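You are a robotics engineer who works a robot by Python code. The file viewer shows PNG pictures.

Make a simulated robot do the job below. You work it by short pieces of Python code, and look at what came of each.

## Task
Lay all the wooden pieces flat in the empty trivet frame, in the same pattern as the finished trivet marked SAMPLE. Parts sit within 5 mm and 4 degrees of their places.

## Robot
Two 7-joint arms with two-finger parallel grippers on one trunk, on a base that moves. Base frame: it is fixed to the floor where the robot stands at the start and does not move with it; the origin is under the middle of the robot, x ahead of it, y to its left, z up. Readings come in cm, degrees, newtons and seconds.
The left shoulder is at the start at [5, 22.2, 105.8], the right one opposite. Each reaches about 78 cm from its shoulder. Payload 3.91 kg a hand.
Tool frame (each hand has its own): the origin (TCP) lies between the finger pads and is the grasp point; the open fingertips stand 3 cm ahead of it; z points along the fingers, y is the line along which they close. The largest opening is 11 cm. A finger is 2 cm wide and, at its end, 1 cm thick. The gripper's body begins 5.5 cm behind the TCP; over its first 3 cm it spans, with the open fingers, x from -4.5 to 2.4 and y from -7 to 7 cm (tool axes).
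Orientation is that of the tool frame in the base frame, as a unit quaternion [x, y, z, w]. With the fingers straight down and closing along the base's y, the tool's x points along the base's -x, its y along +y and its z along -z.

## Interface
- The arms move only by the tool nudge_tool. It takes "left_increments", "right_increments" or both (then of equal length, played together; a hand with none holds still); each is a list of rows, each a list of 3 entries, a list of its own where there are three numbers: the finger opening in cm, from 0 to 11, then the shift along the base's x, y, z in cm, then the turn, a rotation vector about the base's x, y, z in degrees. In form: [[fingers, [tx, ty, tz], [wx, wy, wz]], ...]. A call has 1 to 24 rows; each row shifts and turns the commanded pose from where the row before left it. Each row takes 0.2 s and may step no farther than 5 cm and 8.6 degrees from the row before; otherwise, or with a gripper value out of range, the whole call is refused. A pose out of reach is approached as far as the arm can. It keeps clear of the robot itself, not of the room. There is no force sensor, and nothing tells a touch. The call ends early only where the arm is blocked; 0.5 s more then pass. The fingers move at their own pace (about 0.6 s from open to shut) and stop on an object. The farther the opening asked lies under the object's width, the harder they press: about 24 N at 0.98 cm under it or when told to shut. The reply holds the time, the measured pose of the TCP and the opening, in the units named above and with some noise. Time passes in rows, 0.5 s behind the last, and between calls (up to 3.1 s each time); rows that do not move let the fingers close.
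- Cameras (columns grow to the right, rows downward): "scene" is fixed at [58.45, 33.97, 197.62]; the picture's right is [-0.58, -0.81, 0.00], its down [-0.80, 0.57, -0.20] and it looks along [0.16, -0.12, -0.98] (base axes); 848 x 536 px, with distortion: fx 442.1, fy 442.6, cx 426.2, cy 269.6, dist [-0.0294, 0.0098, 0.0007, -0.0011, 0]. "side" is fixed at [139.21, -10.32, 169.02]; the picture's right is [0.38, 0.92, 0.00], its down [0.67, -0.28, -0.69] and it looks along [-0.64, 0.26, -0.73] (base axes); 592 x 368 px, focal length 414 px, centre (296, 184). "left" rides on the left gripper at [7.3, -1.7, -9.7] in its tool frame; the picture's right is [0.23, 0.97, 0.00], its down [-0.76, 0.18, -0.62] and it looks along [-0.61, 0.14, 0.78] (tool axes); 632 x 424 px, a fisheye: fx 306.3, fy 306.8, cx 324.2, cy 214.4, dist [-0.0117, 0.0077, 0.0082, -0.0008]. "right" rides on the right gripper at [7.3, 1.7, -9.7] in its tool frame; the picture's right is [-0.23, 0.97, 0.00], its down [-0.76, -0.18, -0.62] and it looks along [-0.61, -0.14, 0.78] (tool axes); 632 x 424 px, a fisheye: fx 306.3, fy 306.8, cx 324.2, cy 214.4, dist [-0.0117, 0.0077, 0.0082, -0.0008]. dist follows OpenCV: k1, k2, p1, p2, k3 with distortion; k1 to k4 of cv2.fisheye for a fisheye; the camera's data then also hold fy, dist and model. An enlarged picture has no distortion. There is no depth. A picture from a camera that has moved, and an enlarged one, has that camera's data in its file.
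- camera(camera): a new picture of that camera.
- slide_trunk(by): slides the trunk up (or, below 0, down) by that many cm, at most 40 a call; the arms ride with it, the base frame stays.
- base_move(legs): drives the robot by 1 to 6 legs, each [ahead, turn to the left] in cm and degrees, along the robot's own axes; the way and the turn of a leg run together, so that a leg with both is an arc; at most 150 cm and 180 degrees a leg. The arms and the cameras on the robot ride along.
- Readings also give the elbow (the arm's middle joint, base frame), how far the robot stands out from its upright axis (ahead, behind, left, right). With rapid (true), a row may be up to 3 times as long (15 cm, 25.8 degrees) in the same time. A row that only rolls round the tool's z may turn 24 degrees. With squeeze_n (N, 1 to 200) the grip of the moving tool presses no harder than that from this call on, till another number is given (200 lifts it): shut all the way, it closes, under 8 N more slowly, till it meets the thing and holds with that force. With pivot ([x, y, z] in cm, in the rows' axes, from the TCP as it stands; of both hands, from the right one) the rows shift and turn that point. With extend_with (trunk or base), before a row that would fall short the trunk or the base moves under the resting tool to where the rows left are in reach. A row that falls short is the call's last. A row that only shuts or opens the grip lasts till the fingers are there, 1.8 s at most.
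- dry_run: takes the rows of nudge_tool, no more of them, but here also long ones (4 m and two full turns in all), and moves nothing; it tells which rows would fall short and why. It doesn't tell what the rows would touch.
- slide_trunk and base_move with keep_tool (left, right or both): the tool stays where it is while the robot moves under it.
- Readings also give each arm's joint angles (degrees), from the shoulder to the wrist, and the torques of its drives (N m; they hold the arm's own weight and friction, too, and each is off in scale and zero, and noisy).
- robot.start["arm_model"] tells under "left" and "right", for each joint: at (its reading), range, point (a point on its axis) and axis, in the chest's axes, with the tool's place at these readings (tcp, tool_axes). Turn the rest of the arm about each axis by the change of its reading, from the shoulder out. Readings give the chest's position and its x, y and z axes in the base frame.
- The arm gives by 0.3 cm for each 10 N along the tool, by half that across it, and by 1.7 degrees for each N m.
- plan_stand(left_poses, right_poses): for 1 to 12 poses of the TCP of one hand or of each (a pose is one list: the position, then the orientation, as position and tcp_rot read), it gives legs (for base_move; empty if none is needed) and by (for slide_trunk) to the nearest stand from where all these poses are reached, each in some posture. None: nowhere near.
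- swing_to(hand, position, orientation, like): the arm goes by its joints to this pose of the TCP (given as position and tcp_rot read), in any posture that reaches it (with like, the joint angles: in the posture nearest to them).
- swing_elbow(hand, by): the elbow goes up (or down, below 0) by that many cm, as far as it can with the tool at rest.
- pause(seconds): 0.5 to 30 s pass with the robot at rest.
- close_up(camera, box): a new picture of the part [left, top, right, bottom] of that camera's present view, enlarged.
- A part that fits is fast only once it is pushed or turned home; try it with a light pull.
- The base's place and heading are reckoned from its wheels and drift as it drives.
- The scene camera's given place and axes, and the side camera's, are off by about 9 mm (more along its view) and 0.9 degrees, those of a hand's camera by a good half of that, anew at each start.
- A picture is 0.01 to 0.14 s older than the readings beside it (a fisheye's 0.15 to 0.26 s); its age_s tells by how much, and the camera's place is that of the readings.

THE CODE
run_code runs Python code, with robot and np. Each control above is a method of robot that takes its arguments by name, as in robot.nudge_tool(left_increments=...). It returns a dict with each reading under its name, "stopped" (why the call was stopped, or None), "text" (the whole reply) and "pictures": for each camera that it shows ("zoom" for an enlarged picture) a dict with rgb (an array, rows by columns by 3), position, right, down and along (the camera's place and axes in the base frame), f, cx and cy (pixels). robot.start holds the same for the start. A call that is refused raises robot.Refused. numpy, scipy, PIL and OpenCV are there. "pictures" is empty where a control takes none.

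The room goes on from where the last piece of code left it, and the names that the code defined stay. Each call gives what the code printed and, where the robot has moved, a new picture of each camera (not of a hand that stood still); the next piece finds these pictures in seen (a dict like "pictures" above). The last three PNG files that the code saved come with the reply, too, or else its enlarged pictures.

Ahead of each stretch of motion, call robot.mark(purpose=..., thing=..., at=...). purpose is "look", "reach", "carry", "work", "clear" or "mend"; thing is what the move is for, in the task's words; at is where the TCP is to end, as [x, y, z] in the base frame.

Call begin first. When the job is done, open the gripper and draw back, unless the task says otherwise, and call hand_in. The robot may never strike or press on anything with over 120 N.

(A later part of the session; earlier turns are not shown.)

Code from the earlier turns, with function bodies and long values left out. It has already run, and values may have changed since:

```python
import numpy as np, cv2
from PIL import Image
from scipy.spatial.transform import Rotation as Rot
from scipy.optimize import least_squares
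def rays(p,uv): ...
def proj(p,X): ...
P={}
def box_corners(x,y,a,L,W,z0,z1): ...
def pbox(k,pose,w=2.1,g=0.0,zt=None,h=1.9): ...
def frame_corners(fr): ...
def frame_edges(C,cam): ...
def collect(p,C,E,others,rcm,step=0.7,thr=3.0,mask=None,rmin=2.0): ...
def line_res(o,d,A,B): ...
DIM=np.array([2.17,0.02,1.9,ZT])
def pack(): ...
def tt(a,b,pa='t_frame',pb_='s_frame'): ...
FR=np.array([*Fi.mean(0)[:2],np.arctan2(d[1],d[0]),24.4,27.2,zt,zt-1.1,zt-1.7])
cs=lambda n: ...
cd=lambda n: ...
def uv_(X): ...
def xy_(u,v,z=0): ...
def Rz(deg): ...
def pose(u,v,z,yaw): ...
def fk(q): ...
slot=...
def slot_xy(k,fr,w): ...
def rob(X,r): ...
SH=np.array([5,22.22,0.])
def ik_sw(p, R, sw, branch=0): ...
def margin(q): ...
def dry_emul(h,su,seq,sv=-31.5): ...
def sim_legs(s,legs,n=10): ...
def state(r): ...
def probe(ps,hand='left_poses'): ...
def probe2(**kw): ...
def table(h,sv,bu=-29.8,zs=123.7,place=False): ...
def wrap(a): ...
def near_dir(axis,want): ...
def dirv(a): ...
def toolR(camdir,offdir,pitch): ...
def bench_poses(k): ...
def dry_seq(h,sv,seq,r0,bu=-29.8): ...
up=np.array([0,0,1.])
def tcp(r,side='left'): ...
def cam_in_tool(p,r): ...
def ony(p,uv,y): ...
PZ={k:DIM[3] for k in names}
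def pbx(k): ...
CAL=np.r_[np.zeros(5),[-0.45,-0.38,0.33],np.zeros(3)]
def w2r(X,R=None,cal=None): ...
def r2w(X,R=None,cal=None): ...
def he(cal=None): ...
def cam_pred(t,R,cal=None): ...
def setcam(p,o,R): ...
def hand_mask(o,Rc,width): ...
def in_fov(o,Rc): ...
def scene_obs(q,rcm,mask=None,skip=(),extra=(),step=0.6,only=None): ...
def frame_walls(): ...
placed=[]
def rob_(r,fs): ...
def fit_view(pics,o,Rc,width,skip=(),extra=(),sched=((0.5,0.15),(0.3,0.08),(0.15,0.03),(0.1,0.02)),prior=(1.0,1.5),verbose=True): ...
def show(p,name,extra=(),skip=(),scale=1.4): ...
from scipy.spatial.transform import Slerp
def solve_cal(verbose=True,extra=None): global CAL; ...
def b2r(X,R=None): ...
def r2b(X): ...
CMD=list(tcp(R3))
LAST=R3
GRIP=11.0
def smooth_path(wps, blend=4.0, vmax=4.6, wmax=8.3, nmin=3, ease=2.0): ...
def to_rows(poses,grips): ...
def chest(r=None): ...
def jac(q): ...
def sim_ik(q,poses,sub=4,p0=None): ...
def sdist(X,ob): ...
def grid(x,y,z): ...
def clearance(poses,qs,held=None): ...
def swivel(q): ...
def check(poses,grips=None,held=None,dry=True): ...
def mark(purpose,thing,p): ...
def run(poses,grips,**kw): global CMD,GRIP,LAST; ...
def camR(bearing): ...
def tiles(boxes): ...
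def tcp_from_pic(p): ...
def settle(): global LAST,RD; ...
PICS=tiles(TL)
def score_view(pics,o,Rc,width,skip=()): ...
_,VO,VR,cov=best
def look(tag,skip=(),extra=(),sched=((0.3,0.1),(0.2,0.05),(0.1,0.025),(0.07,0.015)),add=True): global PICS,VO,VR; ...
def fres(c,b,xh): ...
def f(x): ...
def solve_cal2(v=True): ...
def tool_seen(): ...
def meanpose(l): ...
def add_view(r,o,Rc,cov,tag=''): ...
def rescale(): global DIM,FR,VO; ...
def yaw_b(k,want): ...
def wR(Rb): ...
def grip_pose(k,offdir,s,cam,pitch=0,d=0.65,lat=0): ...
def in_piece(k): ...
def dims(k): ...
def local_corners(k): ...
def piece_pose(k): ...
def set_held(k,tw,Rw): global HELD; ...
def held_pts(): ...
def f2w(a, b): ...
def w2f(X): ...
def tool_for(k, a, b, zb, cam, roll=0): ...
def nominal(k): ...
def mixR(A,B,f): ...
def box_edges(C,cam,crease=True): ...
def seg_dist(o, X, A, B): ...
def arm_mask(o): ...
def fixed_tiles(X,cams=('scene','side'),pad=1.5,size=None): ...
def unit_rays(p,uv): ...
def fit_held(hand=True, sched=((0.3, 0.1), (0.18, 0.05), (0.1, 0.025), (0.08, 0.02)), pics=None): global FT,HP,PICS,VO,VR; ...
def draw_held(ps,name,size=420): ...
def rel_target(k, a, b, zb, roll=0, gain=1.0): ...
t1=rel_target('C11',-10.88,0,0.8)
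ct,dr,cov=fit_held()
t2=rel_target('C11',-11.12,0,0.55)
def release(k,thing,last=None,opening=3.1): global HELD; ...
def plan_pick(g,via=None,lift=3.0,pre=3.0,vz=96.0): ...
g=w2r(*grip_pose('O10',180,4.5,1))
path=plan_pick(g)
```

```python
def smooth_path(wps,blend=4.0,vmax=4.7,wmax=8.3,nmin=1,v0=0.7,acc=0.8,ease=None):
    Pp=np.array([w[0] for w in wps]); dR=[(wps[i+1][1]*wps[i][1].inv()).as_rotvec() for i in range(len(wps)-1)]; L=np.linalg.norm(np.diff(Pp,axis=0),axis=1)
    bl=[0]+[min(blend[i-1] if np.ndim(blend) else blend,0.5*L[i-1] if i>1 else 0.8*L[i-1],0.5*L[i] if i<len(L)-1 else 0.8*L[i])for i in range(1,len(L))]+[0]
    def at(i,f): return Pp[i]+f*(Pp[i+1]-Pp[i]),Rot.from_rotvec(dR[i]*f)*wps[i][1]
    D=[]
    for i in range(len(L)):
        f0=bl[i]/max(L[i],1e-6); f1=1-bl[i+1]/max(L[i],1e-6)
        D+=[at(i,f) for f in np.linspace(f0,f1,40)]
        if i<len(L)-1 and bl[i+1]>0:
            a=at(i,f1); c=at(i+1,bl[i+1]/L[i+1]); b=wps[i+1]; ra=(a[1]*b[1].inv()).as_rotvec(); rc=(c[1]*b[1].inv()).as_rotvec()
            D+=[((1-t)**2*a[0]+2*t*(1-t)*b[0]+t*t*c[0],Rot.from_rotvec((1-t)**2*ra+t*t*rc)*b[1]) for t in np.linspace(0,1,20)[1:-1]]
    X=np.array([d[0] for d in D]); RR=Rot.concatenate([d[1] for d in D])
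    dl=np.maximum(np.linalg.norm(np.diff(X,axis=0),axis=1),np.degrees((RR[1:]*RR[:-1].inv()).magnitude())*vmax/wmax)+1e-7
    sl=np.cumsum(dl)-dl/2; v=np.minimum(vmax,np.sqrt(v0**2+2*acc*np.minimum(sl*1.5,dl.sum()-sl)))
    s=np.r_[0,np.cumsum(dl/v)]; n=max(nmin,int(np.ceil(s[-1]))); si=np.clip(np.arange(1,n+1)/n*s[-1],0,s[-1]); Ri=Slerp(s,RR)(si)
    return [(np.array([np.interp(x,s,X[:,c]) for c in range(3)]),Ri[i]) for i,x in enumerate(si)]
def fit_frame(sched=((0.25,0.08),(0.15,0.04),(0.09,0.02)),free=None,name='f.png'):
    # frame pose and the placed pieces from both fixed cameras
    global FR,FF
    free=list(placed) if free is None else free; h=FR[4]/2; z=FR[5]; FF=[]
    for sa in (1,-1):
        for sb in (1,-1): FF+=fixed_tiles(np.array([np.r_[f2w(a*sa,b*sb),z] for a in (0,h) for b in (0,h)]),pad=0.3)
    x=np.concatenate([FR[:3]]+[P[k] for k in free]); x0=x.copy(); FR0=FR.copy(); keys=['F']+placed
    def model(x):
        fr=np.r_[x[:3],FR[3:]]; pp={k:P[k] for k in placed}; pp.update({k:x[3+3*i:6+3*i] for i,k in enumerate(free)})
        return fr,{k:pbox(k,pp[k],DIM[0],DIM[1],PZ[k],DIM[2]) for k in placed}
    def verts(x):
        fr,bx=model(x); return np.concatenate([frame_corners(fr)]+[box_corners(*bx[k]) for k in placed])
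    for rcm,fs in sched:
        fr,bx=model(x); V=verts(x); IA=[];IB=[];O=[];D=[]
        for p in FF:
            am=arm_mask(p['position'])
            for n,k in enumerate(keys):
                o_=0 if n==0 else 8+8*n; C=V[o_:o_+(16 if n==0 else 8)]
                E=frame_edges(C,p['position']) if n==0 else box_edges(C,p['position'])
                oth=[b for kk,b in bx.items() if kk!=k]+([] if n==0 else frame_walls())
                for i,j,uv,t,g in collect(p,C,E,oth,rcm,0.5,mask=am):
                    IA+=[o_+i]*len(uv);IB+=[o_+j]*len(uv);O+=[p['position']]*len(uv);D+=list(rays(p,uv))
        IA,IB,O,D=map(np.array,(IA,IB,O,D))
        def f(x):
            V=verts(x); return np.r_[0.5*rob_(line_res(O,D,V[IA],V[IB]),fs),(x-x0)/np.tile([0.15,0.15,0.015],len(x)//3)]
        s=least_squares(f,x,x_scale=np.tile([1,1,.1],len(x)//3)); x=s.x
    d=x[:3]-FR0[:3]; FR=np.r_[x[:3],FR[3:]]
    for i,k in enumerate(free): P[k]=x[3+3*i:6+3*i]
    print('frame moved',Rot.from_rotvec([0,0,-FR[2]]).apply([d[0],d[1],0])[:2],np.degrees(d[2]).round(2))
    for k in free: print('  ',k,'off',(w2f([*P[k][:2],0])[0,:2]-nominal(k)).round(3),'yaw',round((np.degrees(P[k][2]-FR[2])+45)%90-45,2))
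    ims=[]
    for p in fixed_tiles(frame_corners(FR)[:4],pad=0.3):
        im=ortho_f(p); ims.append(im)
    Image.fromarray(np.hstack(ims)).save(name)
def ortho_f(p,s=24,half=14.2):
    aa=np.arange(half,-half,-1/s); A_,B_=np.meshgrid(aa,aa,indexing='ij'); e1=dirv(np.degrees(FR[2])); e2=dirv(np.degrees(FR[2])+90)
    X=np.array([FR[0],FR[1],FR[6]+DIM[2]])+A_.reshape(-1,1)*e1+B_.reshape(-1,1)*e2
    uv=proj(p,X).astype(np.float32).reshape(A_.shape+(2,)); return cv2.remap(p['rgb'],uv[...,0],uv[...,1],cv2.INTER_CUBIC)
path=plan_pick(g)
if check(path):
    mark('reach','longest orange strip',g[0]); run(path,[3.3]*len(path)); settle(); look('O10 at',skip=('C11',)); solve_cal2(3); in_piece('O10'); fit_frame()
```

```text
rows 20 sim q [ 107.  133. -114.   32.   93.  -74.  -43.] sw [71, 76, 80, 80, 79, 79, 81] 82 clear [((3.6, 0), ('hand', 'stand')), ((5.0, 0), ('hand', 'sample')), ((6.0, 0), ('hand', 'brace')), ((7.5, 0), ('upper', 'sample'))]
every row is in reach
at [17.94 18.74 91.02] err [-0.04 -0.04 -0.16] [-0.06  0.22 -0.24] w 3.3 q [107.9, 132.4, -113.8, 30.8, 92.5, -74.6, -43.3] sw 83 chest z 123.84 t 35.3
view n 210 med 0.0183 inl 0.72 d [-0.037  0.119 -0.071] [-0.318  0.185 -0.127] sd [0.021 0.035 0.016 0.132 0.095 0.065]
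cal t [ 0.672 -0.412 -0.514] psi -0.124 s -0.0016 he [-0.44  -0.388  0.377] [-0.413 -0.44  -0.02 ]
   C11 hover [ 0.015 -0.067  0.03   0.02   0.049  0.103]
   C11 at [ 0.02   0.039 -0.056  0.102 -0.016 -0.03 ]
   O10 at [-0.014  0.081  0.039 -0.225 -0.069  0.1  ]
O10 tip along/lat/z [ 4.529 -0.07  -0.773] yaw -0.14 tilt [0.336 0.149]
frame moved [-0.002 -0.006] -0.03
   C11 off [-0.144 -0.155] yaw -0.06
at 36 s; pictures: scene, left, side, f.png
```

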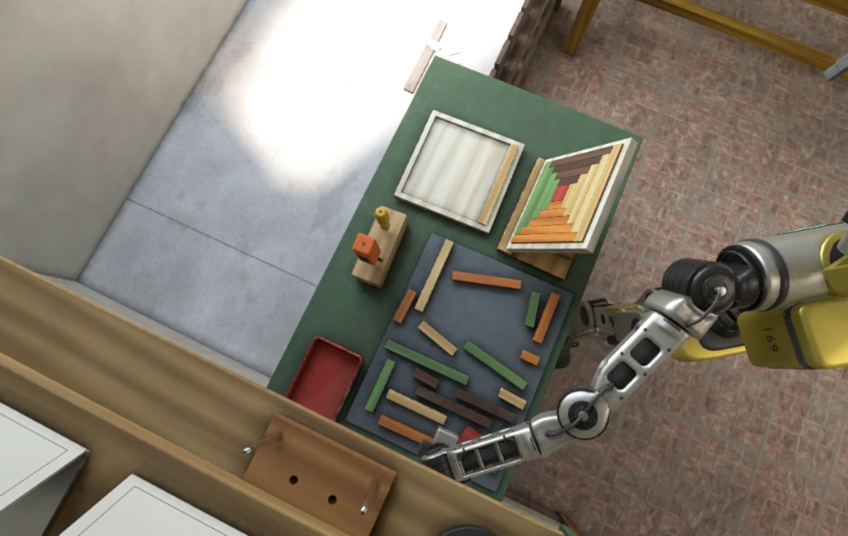

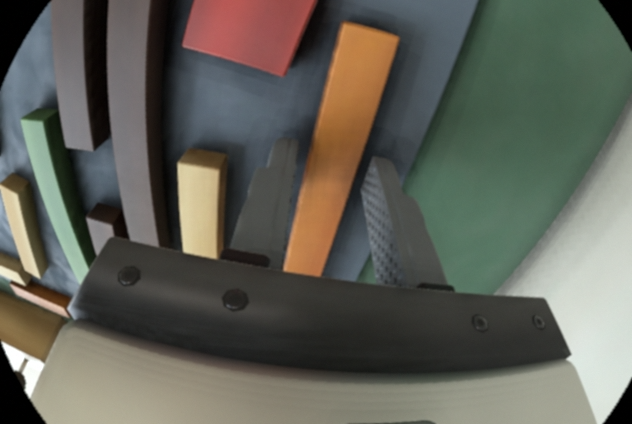

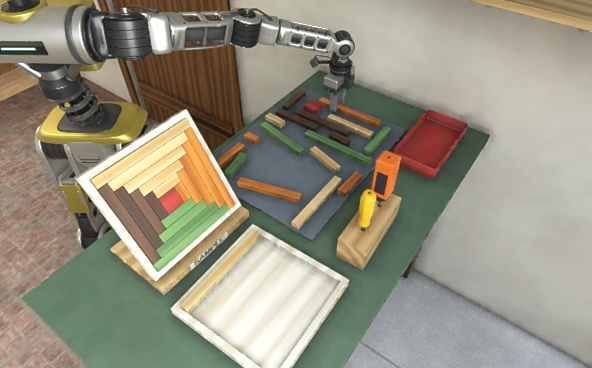

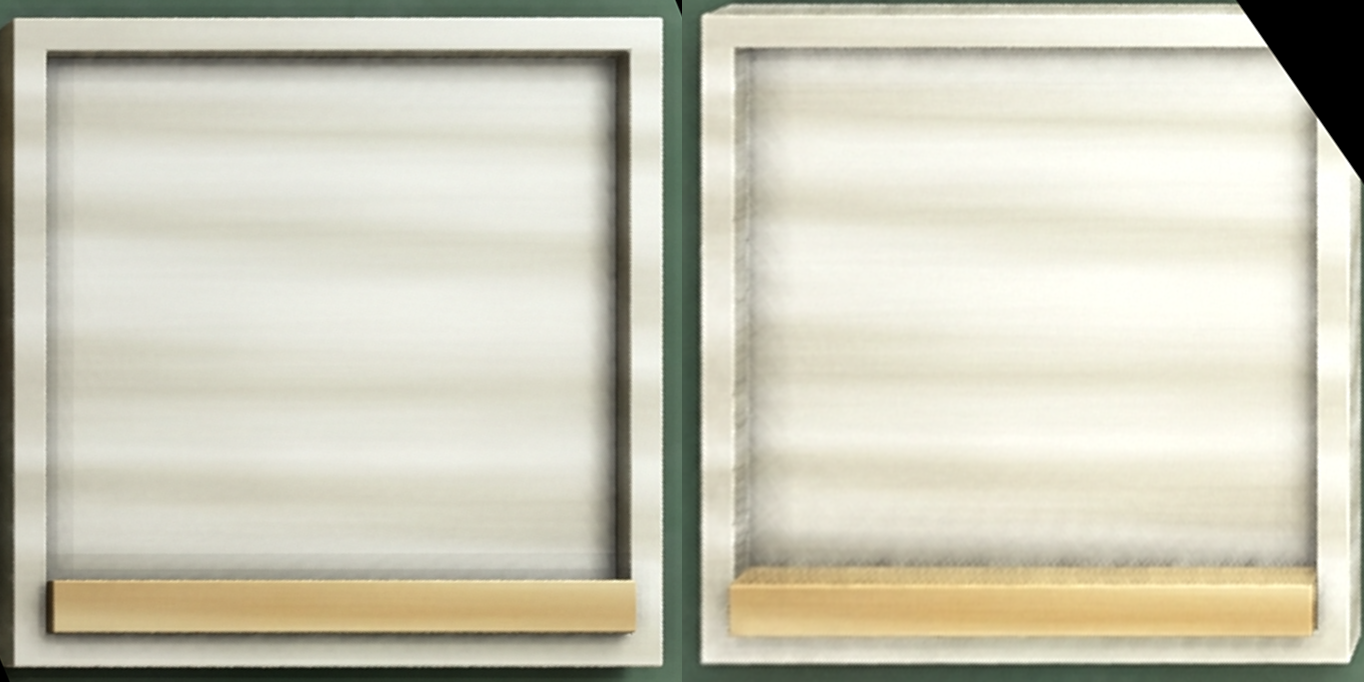

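```python
def fit_free(k,pics,dz=0.2,sched=((0.2,0.06),(0.12,0.03),(0.08,0.02)),topedges=True):
    LC=local_corners(k); c0,R0=piece_pose(k); x=np.r_[0,0,dz,0,0,0]; st=[pbx(kk) for kk in placed if kk!=k]+frame_walls()
    for rcm,fs in sched:
        C=(Rot.from_rotvec(x[3:])*R0).apply(LC)+c0+x[:3]; I=[];J=[];O=[];D=[]
        for p in pics:
            for i,j,uv,t,g in collect(p,C,box_edges(C,p['position']),st,rcm,0.3,mask=arm_mask(p['position'])):
                I+=[i]*len(uv);J+=[j]*len(uv);O+=[p['position']]*len(uv);D+=list(rays(p,uv))
        I,J,O,D=map(np.array,(I,J,O,D))
        def f(x):
            C=(Rot.from_rotvec(x[3:])*R0).apply(LC)+c0+x[:3]; return np.r_[rob_(line_res(O,D,C[I],C[J]),fs),x[:3]/0.5,x[3:]/0.03]
        x=least_squares(f,x,x_scale=[1,1,1,.1,.1,.1]).x
    C=(Rot.from_rotvec(x[3:])*R0).apply(LC)+c0+x[:3]; print(k,len(I),w2f(C)[:4].round(3).tolist()); return C
P['C11'][:2]=f2w(-11.1,-0.03)
C=fit_free('C11',FF)
p=fixed_tiles(C[[0,3]],pad=0.5)+fixed_tiles(C[[1,2]],pad=0.5)
Image.fromarray(np.hstack([cv2.resize(q['rgb'],None,fx=500/q['rgb'].shape[0],fy=500/q['rgb'].shape[0]) for q in p[:2]])).save('a.png')
Image.fromarray(np.hstack([cv2.resize(q['rgb'],None,fx=500/q['rgb'].shape[0],fy=500/q['rgb'].shape[0]) for q in p[2:]])).save('b.png')
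```

```text
C11 674 [[-12.127, 12.076, 1.735], [-12.126, -12.117, 1.797], [-9.977, -12.116, 1.989], [-9.978, 12.077, 1.927]]
at 36 s; pictures: a.png, b.png
```

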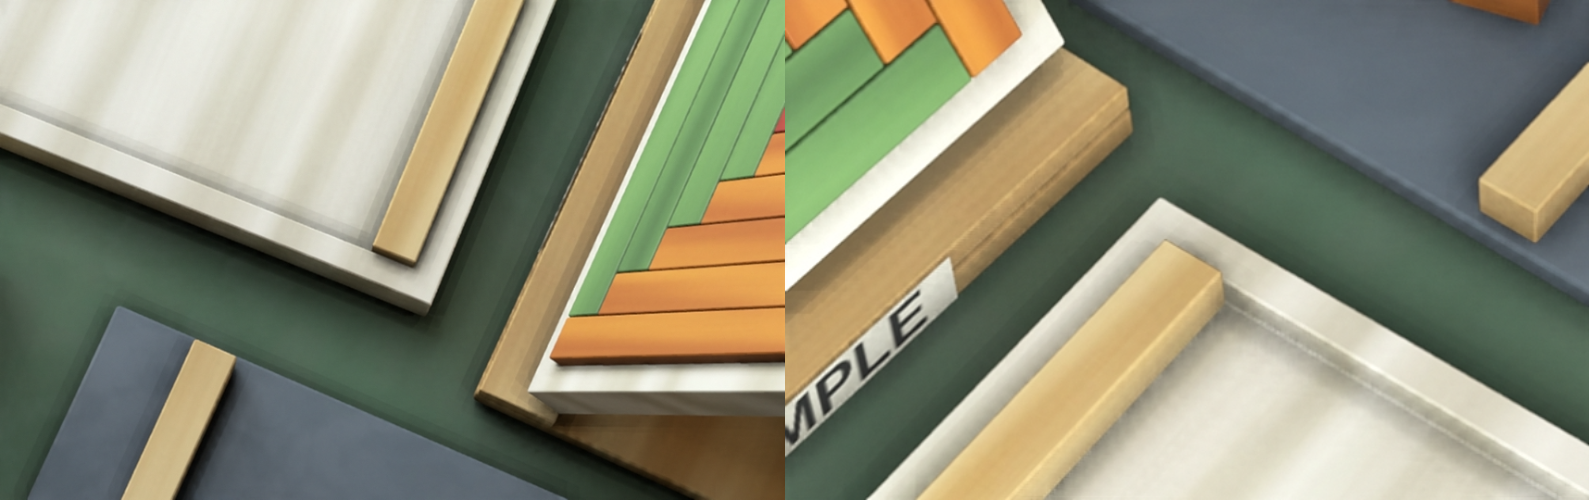

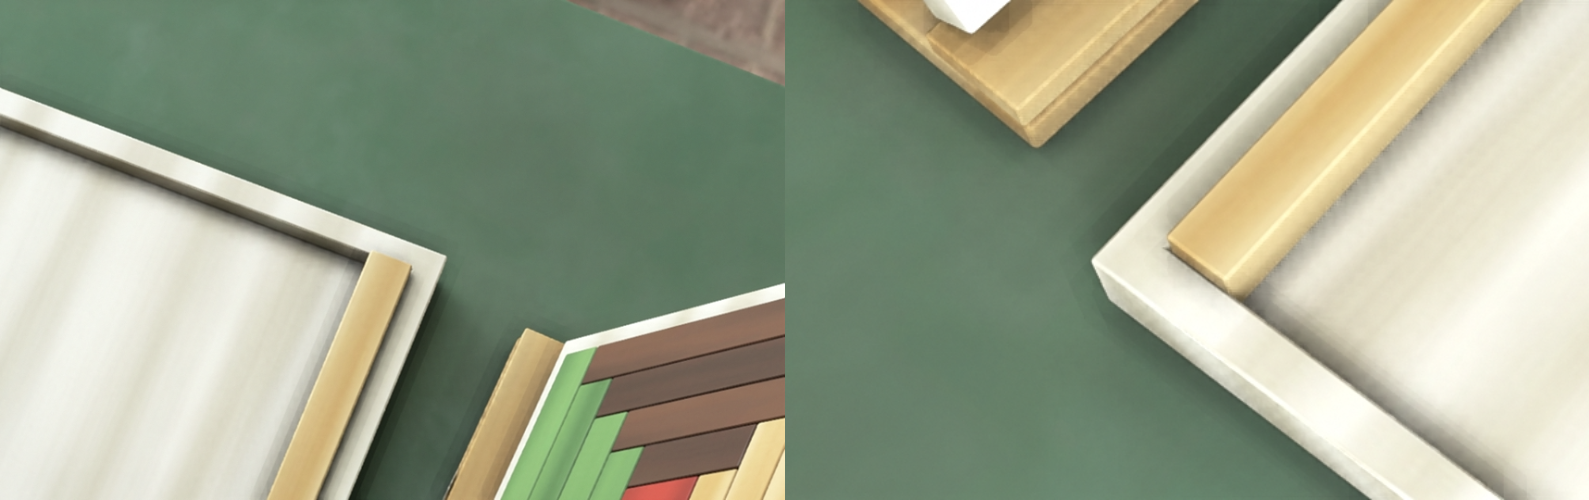

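```python
def fit_z(k,pics,dz,crease=False):
    LC=local_corners(k); c0,R0=piece_pose(k); x=np.r_[0,0,dz,0.]; st=[pbx(kk) for kk in placed if kk!=k]+frame_walls()
    mk=lambda x:(Rot.from_rotvec([0,0,x[3]])*R0).apply(LC)+c0+x[:3]
    for rcm,fs in ((0.15,0.05),(0.1,0.03),(0.07,0.02)):
        C=mk(x); I=[];J=[];O=[];D=[];T=[]
        for p in pics:
            for i,j,uv,t,g in collect(p,C,box_edges(C,p['position'],crease),st,rcm,0.3,mask=arm_mask(p['position'])):
                I+=[i]*len(uv);J+=[j]*len(uv);O+=[p['position']]*len(uv);D+=list(rays(p,uv));T+=[p['cam']]*len(uv)
        I,J,O,D,T=map(np.array,(I,J,O,D,T))
        f=lambda x:rob_(line_res(O,D,mk(x)[I],mk(x)[J]),fs)
        x=least_squares(f,x,x_scale=[1,1,1,.1]).x
    C=mk(x); r=line_res(O,D,C[I],C[J]); print(k,w2f(C)[:4].round(3).tolist())
    for key in sorted(set(zip(T,I,J))):
        m=(T==key[0])&(I==key[1])&(J==key[2]); print('  ',key[0],key[1],key[2],m.sum(),np.median(r[m]).round(3),r[m].std().round(3))
fit_z('C11',FF,0.3)
fit_z('C11',FF,0.3,True)
# floor line of the walls
for zf in (0,0.15,0.3,0.4):
    fr=FR.copy(); fr[6]+=zf; C=frame_corners(fr); out=[]
    for p in FF:
        for i,j,uv,t,g in collect(p,C,[e for e in frame_edges(C,p['position']) if e[0]>=12],[pbx('C11')],0.06,0.5):
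            out.append((p['cam'][:2],i,len(uv),round(float(np.median(g)),0),round(float(np.median(line_res(p['position'],rays(p,uv),C[[i]*len(uv)],C[[j]*len(uv)]))),3)))
    print(zf,[o for o in out if o[2]>12])
```

```text
C11 [[-12.118, 12.062, 1.713], [-12.138, -12.13, 1.713], [-9.98, -12.132, 1.713], [-9.96, 12.061, 1.713]]
   scene 1 2 12 0.003 0.008
   scene 2 3 212 -0.0 0.009
   scene 3 7 6 0.042 0.006
   side 0 1 127 0.037 0.007
   side 3 0 7 0.003 0.009
   side 3 7 4 -0.021 0.035
   side 6 7 164 0.011 0.01
C11 [[-12.118, 12.051, 1.677], [-12.133, -12.142, 1.677], [-9.976, -12.143, 1.677], [-9.961, 12.049, 1.677]]
   scene 1 2 12 -0.004 0.008
   scene 2 3 212 0.001 0.009
   scene 3 0 14 0.012 0.011
   scene 3 7 6 0.041 0.006
   side 0 1 127 0.018 0.007
   side 1 2 7 0.035 0.003
   side 2 3 153 -0.004 0.008
   side 3 0 7 -0.028 0.01
   side 3 7 4 -0.012 0.037
   side 6 7 163 0.029 0.01
0 [('si', 12, 32, 10.0, 0.008), ('sc', 14, 44, 22.0, 0.015), ('si', 12, 30, 11.0, 0.01), ('sc', 14, 44, 26.0, 0.014)]
0.15 [('si', 12, 32, 12.0, -0.038), ('sc', 14, 44, 22.0, 0.085), ('si', 12, 30, 11.0, -0.033), ('sc', 14, 44, 26.0, 0.085)]
0.3 [('si', 12, 30, 11.0, 0.03), ('sc', 14, 24, 9.0, 0.014), ('si', 12, 30, 11.0, 0.037), ('sc', 14, 23, 11.0, 0.015)]
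0.4 [('si', 12, 28, 11.0, 0.073), ('sc', 14, 42, 8.0, 0.053), ('si', 12, 28, 11.0, 0.082), ('sc', 14, 37, 10.0, 0.054)]
at 36 s; pictures: none, as the robot has not moved
```

```python
FR[6]+=0.24; PZ['C11']=FR[6]+DIM[2]; P['C11']=np.r_[f2w(-11.05,-0.04),FR[2]+np.pi/2-np.radians(0.04)]
OUT={'C':(0,-1),'G':(0,1),'O':(1,1),'B':(1,-1)}
def aabb(k):
    C=w2f(box_corners(*pbx(k)))[:4,:2]; return C.min(0),C.max(0)
def aim(k):
    n=np.array(nominal(k)); L,W,H=dims(k); half=np.array([W/2,L/2] if slot[k][2]=='v' else [L/2,W/2]); wall=FR[3]/2-0.03
    lo=np.array([-wall,-wall]); hi=-lo
    for kk in placed:
        a,b=aabb(kk); nn=np.array(nominal(kk)); L2,W2,_=dims(kk); h2=np.array([W2/2,L2/2] if slot[kk][2]=='v' else [L2/2,W2/2])
        for ax in (0,1):
            o=1-ax
            if abs(nn[o]-n[o])<half[o]+h2[o]-0.5:
                if nn[ax]<n[ax]: lo[ax]=max(lo[ax],b[ax])
                else: hi[ax]=min(hi[ax],a[ax])
    lo=lo+half; hi=hi-half; t=(lo+hi)/2; out=np.zeros(2)
    if k!='R':
        ax,sg=OUT[k[0]]; t[ax]=hi[ax] if sg>0 else lo[ax]; out[ax]=sg
    print(k,'nominal',n,'room a',lo[0].round(3),hi[0].round(3),'b',lo[1].round(3),hi[1].round(3),'aim',t)
    return t,out,lo,hi
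def plan_carry(hov,via=None,lift=3.0,pre=1.6,vz=96.5,fr=None):
    p0,R0=CMD; via=via if via is not None else [(33,-28)]
    pts=[p0+lift*up]+[b2r([v[0],v[1],v[2] if len(v)>2 else vz]) for v in via]+[hov[0]+pre*up]
    d=np.r_[0,np.cumsum(np.linalg.norm(np.diff(pts,axis=0),axis=1))]; d/=d[-1]
    if fr is not None: d=np.r_[0,fr,1]
    wps=[tuple(CMD)]+[(p,mixR(R0,hov[1],f)) for p,f in zip(pts,d)]+[hov]
    return smooth_path(wps,blend=[1.5]+[10]*len(via)+[1.3])
def grip_and_carry(thing,path):
    mark('reach',thing,CMD[0]); run([tuple(CMD)],[1.0 if HELD['k']!='R' else 3.2])
    mark('carry',thing,path[-1][0]); run(path,[GRIP]*len(path)); settle()
set_held('O10',*tool_seen()); print(HELD['c'])
t,out,lo,hi=aim('O10'); hov=w2r(*tool_for('O10',*(t-0.3*out),1.85,180))
path=plan_carry(hov,via=[(26,-16,97.5),(30,-33,97.5)],pre=2.5)
if check(path,held=held_pts()) and min(c[0][0] for c in clearance(path,sim_ik(LAST['left_joint angles'],path),held_pts()))>2:
    grip_and_carry('longest orange strip',path); ct,dr,cov=fit_held(); draw_held(FT[:2],'a.png',520); draw_held(FT[2:],'b.png',520); draw_held([setcam(PICS[i],VO,VR) for i in (1,2,4)],'c.png',520)
```

```text
[-4.529  0.     2.925]
O10 nominal [ 1.102 11.018] room a 1.032 1.168 b -11.084 11.084 aim [ 1.1   11.084]
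rows 18 sim q [  89.   80. -113.   74.   97.  -67.   49.] sw [82, 79, 79, 82, 81, 74] 70 clear [((2.2, 12), ('piece', 'block')), ((2.7, 12), ('piece', 'sample')), ((5.0, 13), ('piece', 'stand')), ((5.2, 10), ('piece', 'orange'))]
every row is in reach
at [17.99 18.77 91.07] err [ 0.   -0.04 -0.12] [-0.06  0.22 -0.24] w 2.07 q [108.1, 132.4, -113.9, 30.8, 92.4, -74.5, -43.3] sw 83 chest z 123.83 t 36.3
at [ 38.29 -36.96  93.4 ] err [0.   0.2  0.02] [0.16 0.19 0.22] w 2.07 q [84.0, 79.8, -107.2, 73.1, 96.2, -68.0, 48.8] sw 71 chest z 123.96 t 40.3
fixed (433, 0.006) hand (38, 0.042) static (282, 0.007) {'scs': 182, 'sce': 20, 'sis': 220, 'sie': 11, 'has': 38}
 cam d [ 0.031 -0.042 -0.053] [-0.143 -0.141 -0.098]  in hand [-4.579 -0.01   2.955] d [-0.05 -0.01  0.03] rot [-1.051  0.248 -0.03 ]  sd [0.011 0.008 0.011]
 centre [ 1.251 10.856  2.541] nominal [ 1.102 11.018] yaw 0.09 bottom z [1.849 1.743 1.784 1.89 ] a range -9.75 12.25 b range 9.75 11.97
at 41 s; pictures: scene, left, side, a.png, b.png, c.png
```

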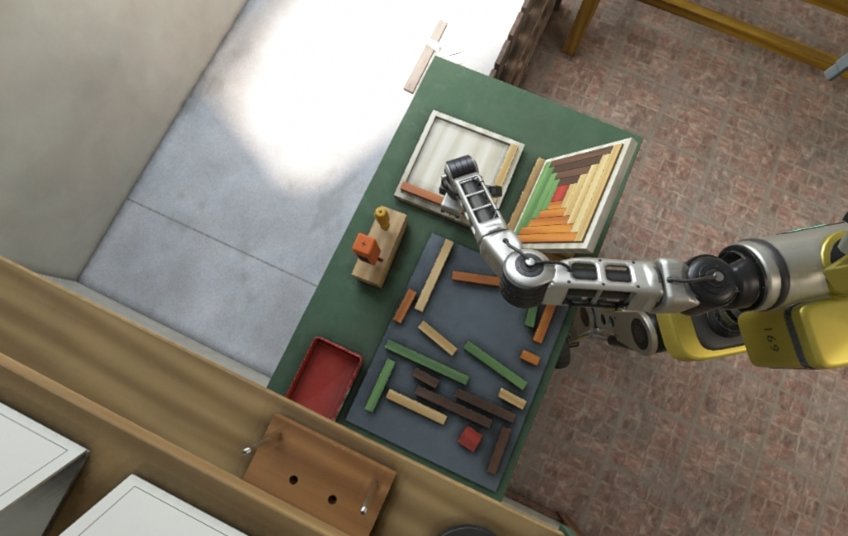

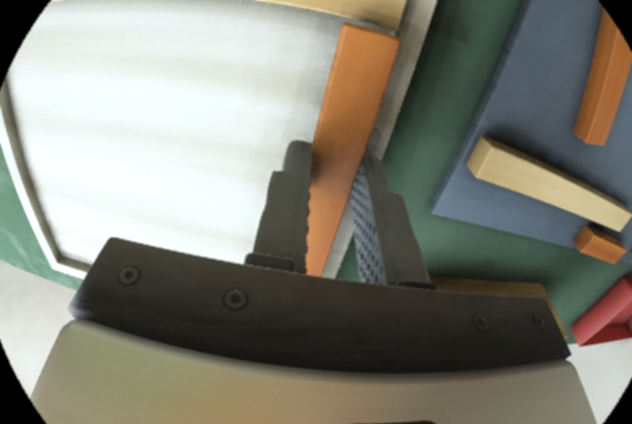

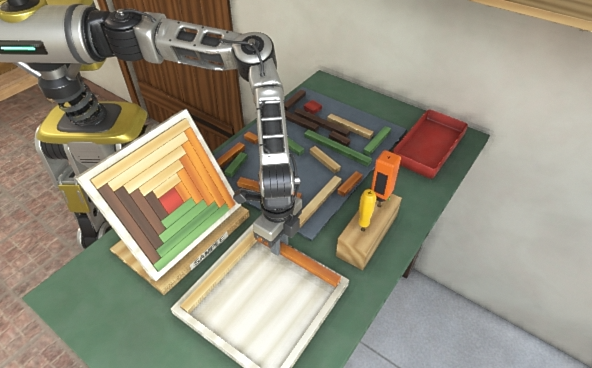

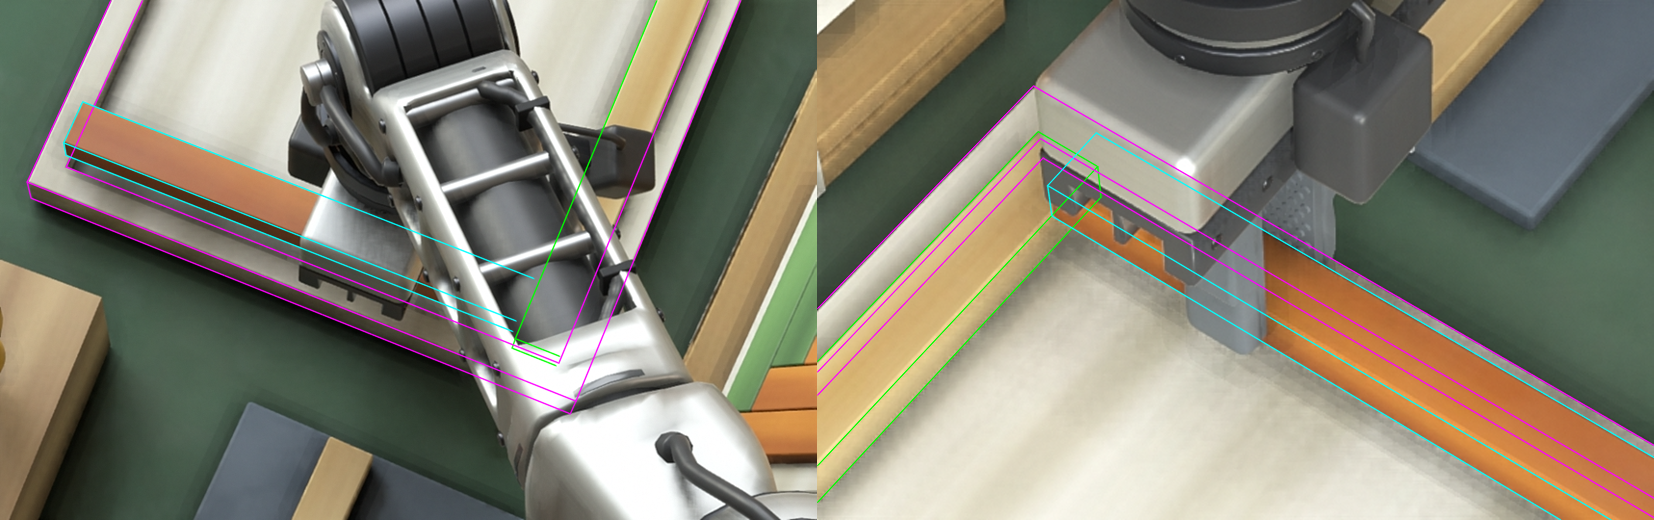

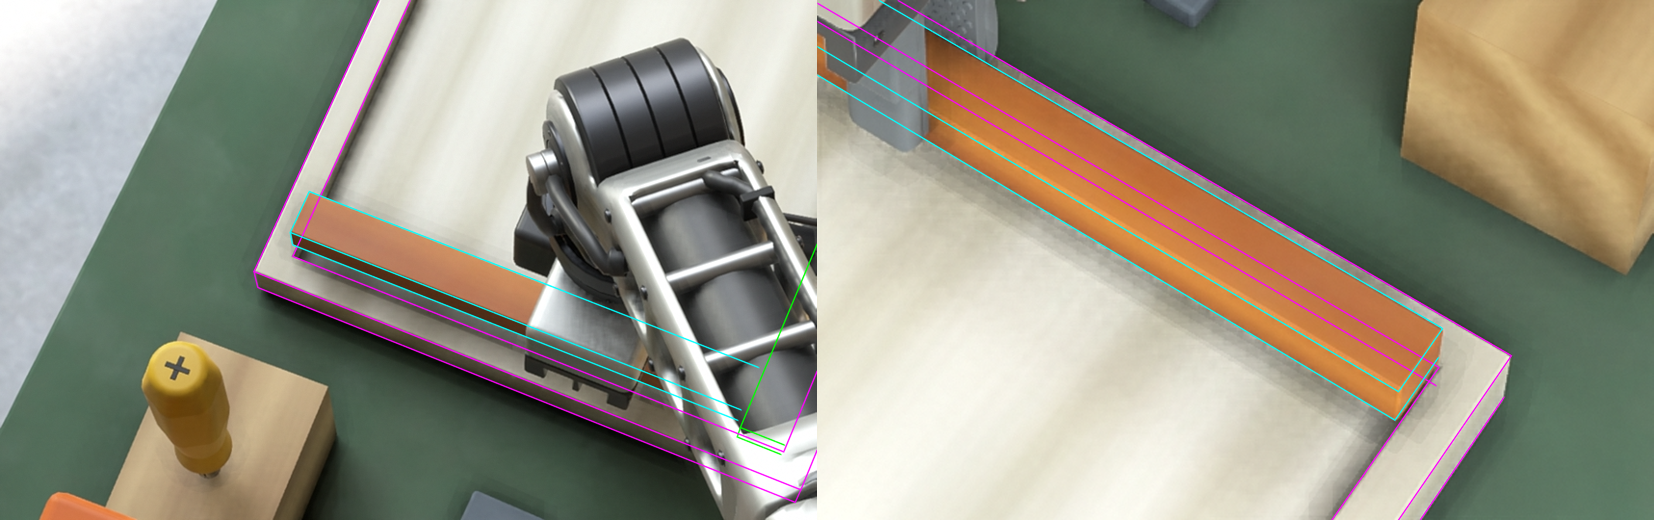

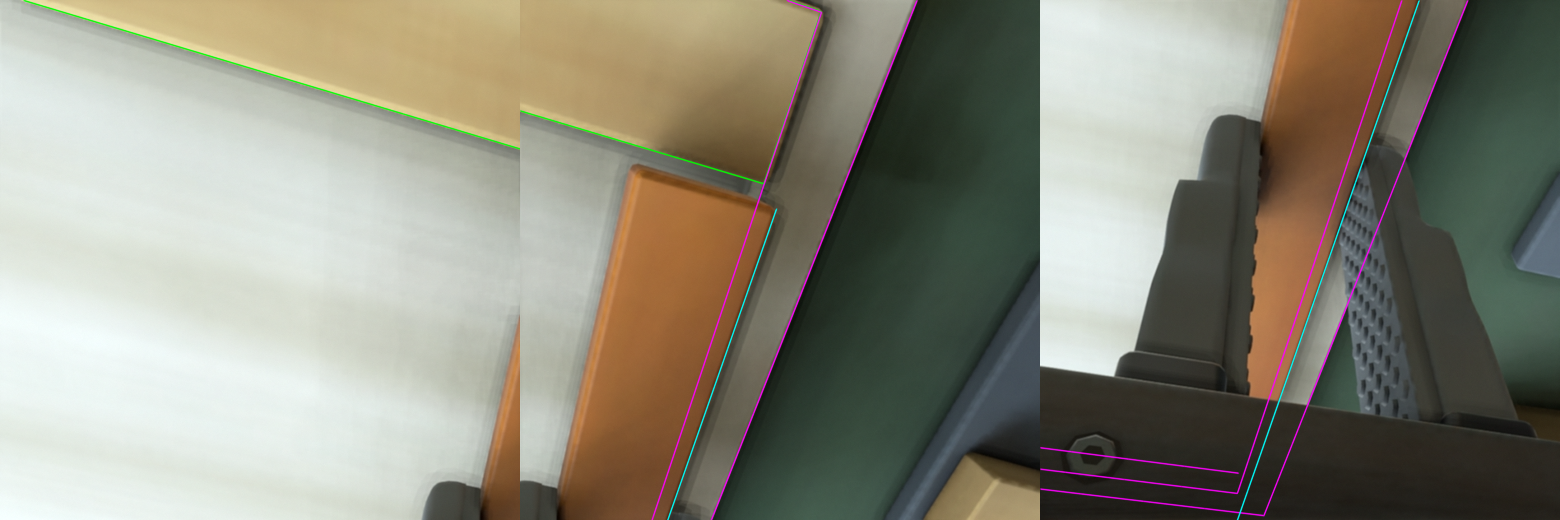

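```python
def rel_target(k,a,b,zb,roll=None,pg=0.7):
    # command that moves the piece from its seen pose HP to the wanted one; roll is left as it is
    L,W,H=dims(k); c,R=HP; x=R.as_matrix()[:,0]; ax=np.degrees(FR[2])+(90 if slot[k][2]=='v' else 0); d=dirv(ax if x@dirv(ax)>0 else ax+180)
    xh=x.copy(); xh[2]=0; xh/=np.linalg.norm(xh)
    dR=Rot.from_rotvec(np.cross(xh,d))*Rot.from_rotvec(np.cross(x,xh)*pg); R1_=dR*R
    lean=dirv(np.degrees(FR[2])+(180 if slot[k][2]=='v' else 90)); y=R1_.as_matrix()[:,1]; y=y*np.sign(y@lean)
    piv_off=y*W/2-R1_.as_matrix()[:,2]*H/2
    piv=np.r_[f2w(a,b),FR[6]+zb]+lean*W/2
    if abs(y[2])<0.04: c1=np.r_[f2w(a,b),FR[6]+zb+H/2]
    else: c1=piv-piv_off
    cr=w2r(c); c1r=w2r(c1); G=Rot.from_rotvec([0,0,CAL[3]]); dR=G*dR*G.inv()
    return c1r+dR.apply(CMD[0]-cr),dR*CMD[1]
import inspect
def small(targets,thing,v=0.45):
    path=[]; prev=tuple(CMD)
    for t_ in targets:
        n=max(1,int(np.ceil(np.linalg.norm(t_[0]-prev[0])/v)))
        path+=[(prev[0]+(t_[0]-prev[0])*f,mixR(prev[1],t_[1],f)) for f in np.arange(1,n+1)/n]; prev=t_
    mark('carry',thing,path[-1][0]); ok=run(path,[GRIP]*len(path)); settle(); return ok
_be=box_edges
def fit_held2(**kw):
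    global box_edges
    box_edges=lambda C,cam,crease=False:_be(C,cam,False)
    try: ct,dr,cov=fit_held(**kw)
    finally: box_edges=_be
    return ct,dr,cov
ct,dr,cov=fit_held2(); HELD['c']=ct.copy()
small([rel_target('O10',1.19,10.88,1.2),rel_target('O10',1.04,10.9,1.1),rel_target('O10',1.06,10.92,0.5),rel_target('O10',1.08,11.09,0.36)],'longest orange strip',0.6)
ct,dr,cov=fit_held2(); draw_held(FT[2:],'b.png',520); draw_held([setcam(PICS[i],VO,VR) for i in (1,2,4)],'c.png',520)
```

```text
fixed (295, 0.005) hand (38, 0.056) static (216, 0.005) {'scs': 118, 'sce': 20, 'sis': 149, 'sie': 8, 'has': 38}
 cam d [ 0.033 -0.034 -0.055] [-0.163 -0.135 -0.111]  in hand [-4.59  -0.002  2.964] d [-0.061 -0.002  0.039] rot [ 0.06   0.222 -0.014]  sd [0.011 0.008 0.011]
 centre [ 1.266 10.865  2.526] nominal [ 1.102 11.018] yaw 0.06 bottom z [1.853 1.75  1.749 1.852] a range -9.73 12.26 b range 9.77 11.96
at [ 38.1  -36.81  91.91] err [ 0.05  0.14 -0.01] [-0.02  0.2   0.28] w 2.07 q [81.9, 79.3, -107.7, 72.8, 96.6, -65.5, 48.9] sw 69 chest z 123.96 t 42.0
fixed (228, 0.004) hand (40, 0.051) static (197, 0.004) {'scs': 54, 'sce': 20, 'sis': 150, 'sie': 4, 'has': 40}
 cam d [ 0.017 -0.089  0.008] [-0.056 -0.075 -0.138]  in hand [-4.602 -0.003  2.972] d [-0.011 -0.001  0.008] rot [-0.173  0.219 -0.021]  sd [0.012 0.01  0.017]
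 centre [ 1.061 10.993  1.085] nominal [ 1.102 11.018] yaw 0.1 bottom z [0.391 0.322 0.329 0.398] a range -9.94 12.06 b range 9.89 12.09
at 43 s; pictures: scene, left, side, b.png, c.png
```

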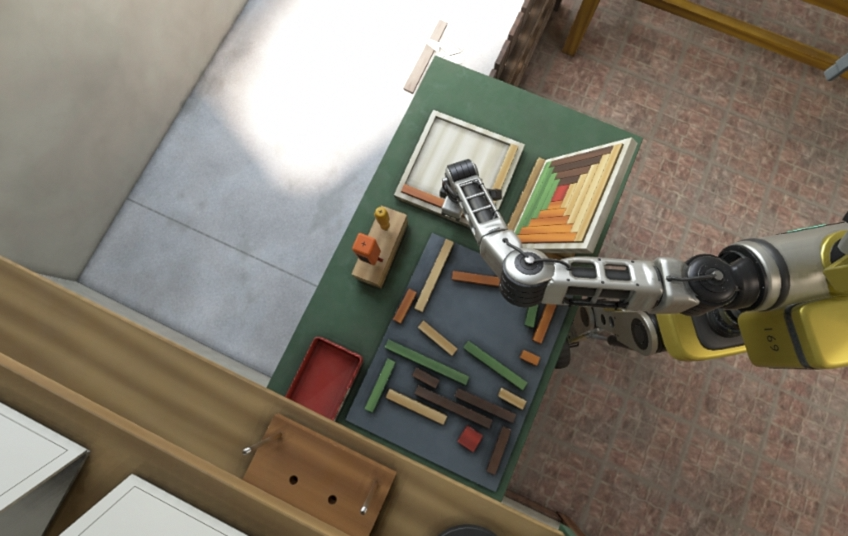

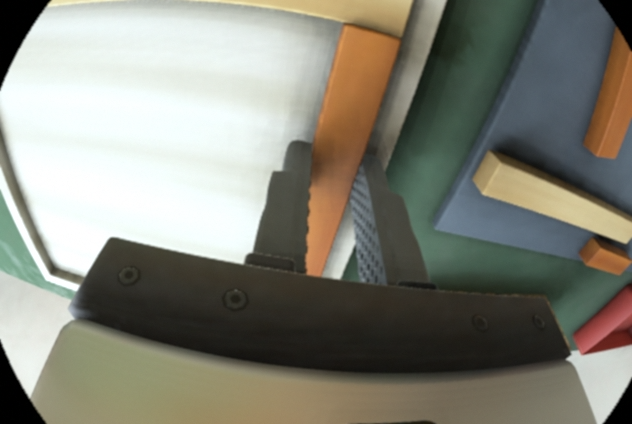

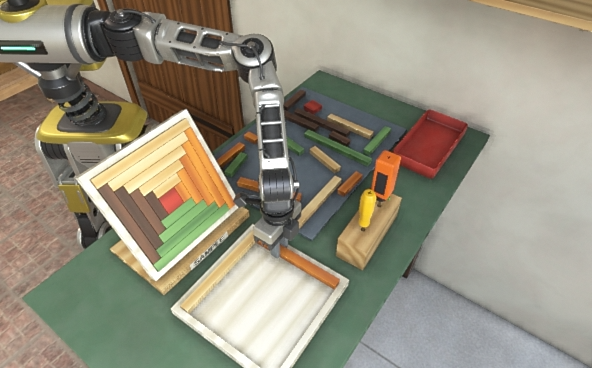

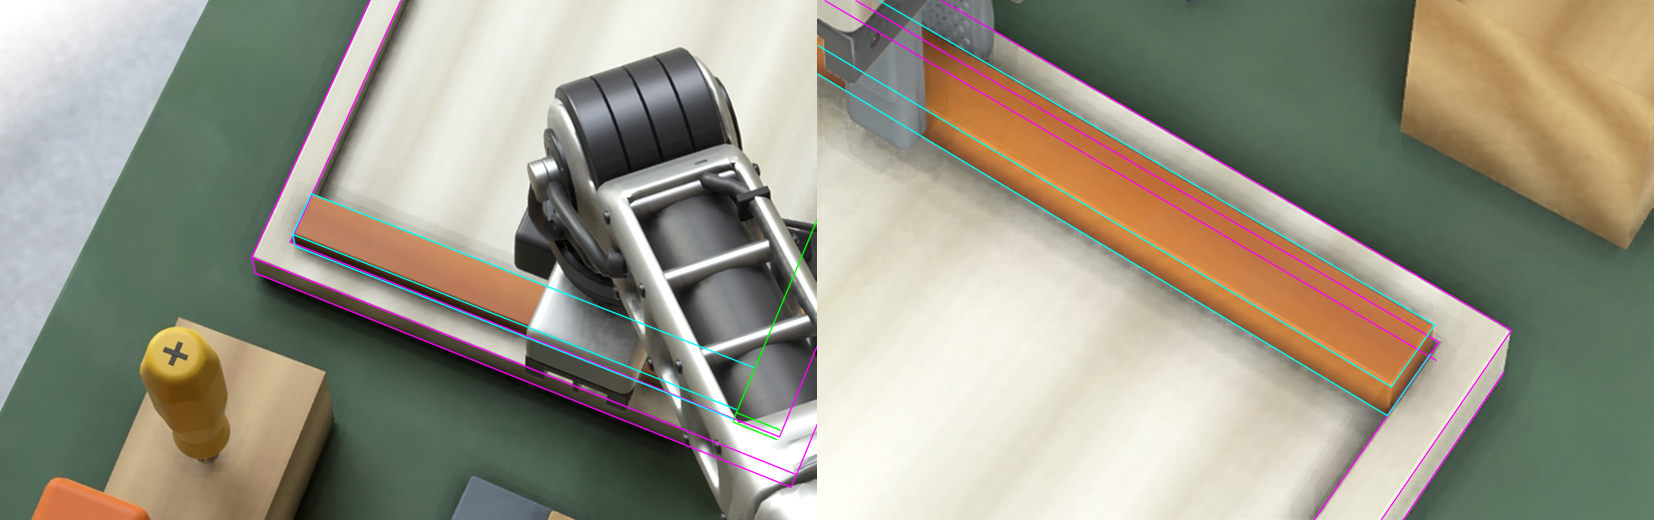

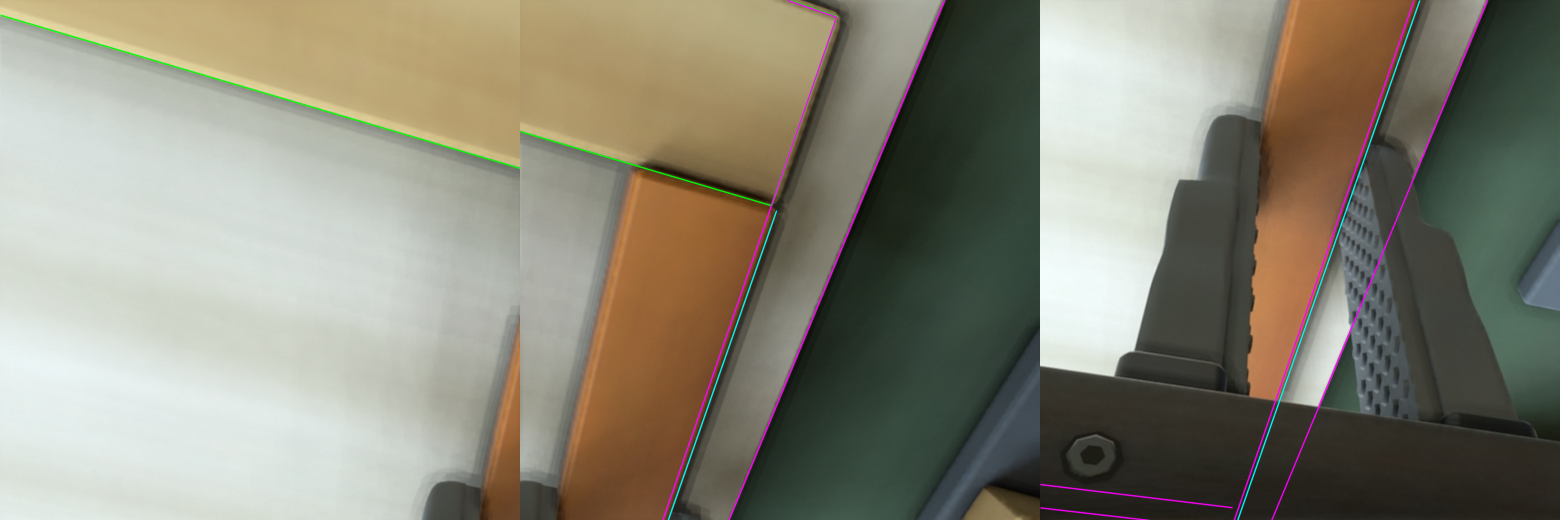

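```python
HELD['c']=ct.copy()
release('O10','longest orange strip',rel_target('O10',1.08,11.14,0.36)); P['O10'][:2]=f2w(1.06,11.06)
g=w2r(*grip_pose('G10',0,4.8,-1,d=0.6)); path=plan_pick(g,via=[(35,-22)])
if check(path):
    mark('reach','longest green strip',g[0]); run(path,[3.2]*len(path)); settle(); look('G10 at',skip=('O10',)); solve_cal2(2); in_piece('G10'); fit_frame()
    set_held('G10',*tool_seen()); t,out,lo,hi=aim('G10')
    def wdist(pose):
        c,Rc=chest(); return np.linalg.norm(pose[0]-19*pose[1].as_matrix()[:,2]-c-Rc.apply(SH))
    print([(r_,wdist(w2r(*tool_for('G10',*t,0.05,270,r_))).round(2)) for r_ in (12,14,16,18,20)])
```

```text
at [ 38.08 -36.77  91.88] err [ 0.09  0.03 -0.03] [-0.    0.45  0.27] w 2.07 q [81.8, 79.4, -107.6, 72.5, 96.8, -65.5, 48.4] sw 69 chest z 123.96 t 43.1
at [ 38.07 -36.53  91.83] err [-0.04  0.23 -0.08] [-0.    0.45  0.27] w 3.08 q [81.8, 79.6, -107.6, 72.5, 96.8, -65.5, 48.3] sw 69 chest z 123.96 t 43.7
rows 13 sim q [ 100.  113. -128.   48.  108.  -66.  -12.] sw [71, 74, 71, 68, 64] 64 clear [((6.4, 12), ('hand', 'tray')), ((7.4, 5), ('wrist', 'orange')), ((7.5, 3), ('hand', 'orange')), ((7.7, 0), ('hand', 'block'))]
every row is in reach
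at [33.57  2.26 91.16] err [-0.1   0.16 -0.08] [-0.01  0.47 -0.11] w 3.18 q [102.1, 113.9, -126.8, 48.0, 103.8, -68.0, -11.8] sw 68 chest z 123.48 t 46.8
view n 356 med 0.0118 inl 0.9 d [ 0.029  0.122 -0.03 ] [ 0.06   0.382 -0.054] sd [0.021 0.015 0.009 0.06  0.073 0.033]
cal t [ 0.667 -0.401 -0.519] psi -0.106 s -0.0015 he [-0.438 -0.391  0.379] [-0.415 -0.453 -0.039]
   O10 at [-0.037  0.089  0.038 -0.234 -0.058  0.099]
   G10 at [ 0.044 -0.039 -0.005  0.064 -0.08   0.051]
G10 tip along/lat/z [-4.824 -0.137 -0.655] yaw -0.07 tilt [ 0.31  -0.246]
frame moved [-0.     0.013] -0.01
   C11 off [-0.041 -0.031] yaw 0.02
   O10 off [-0.004  0.042] yaw 0.07
G10 nominal [11.018 -1.102] room a -8.897 11.084 b -1.168 -1.027 aim [11.084 -1.098]
[(12, np.float64(60.38)), (14, np.float64(59.68)), (16, np.float64(58.99)), (18, np.float64(58.31)), (20, np.float64(57.66))]
at 47 s; pictures: scene, left, side, f.png
```

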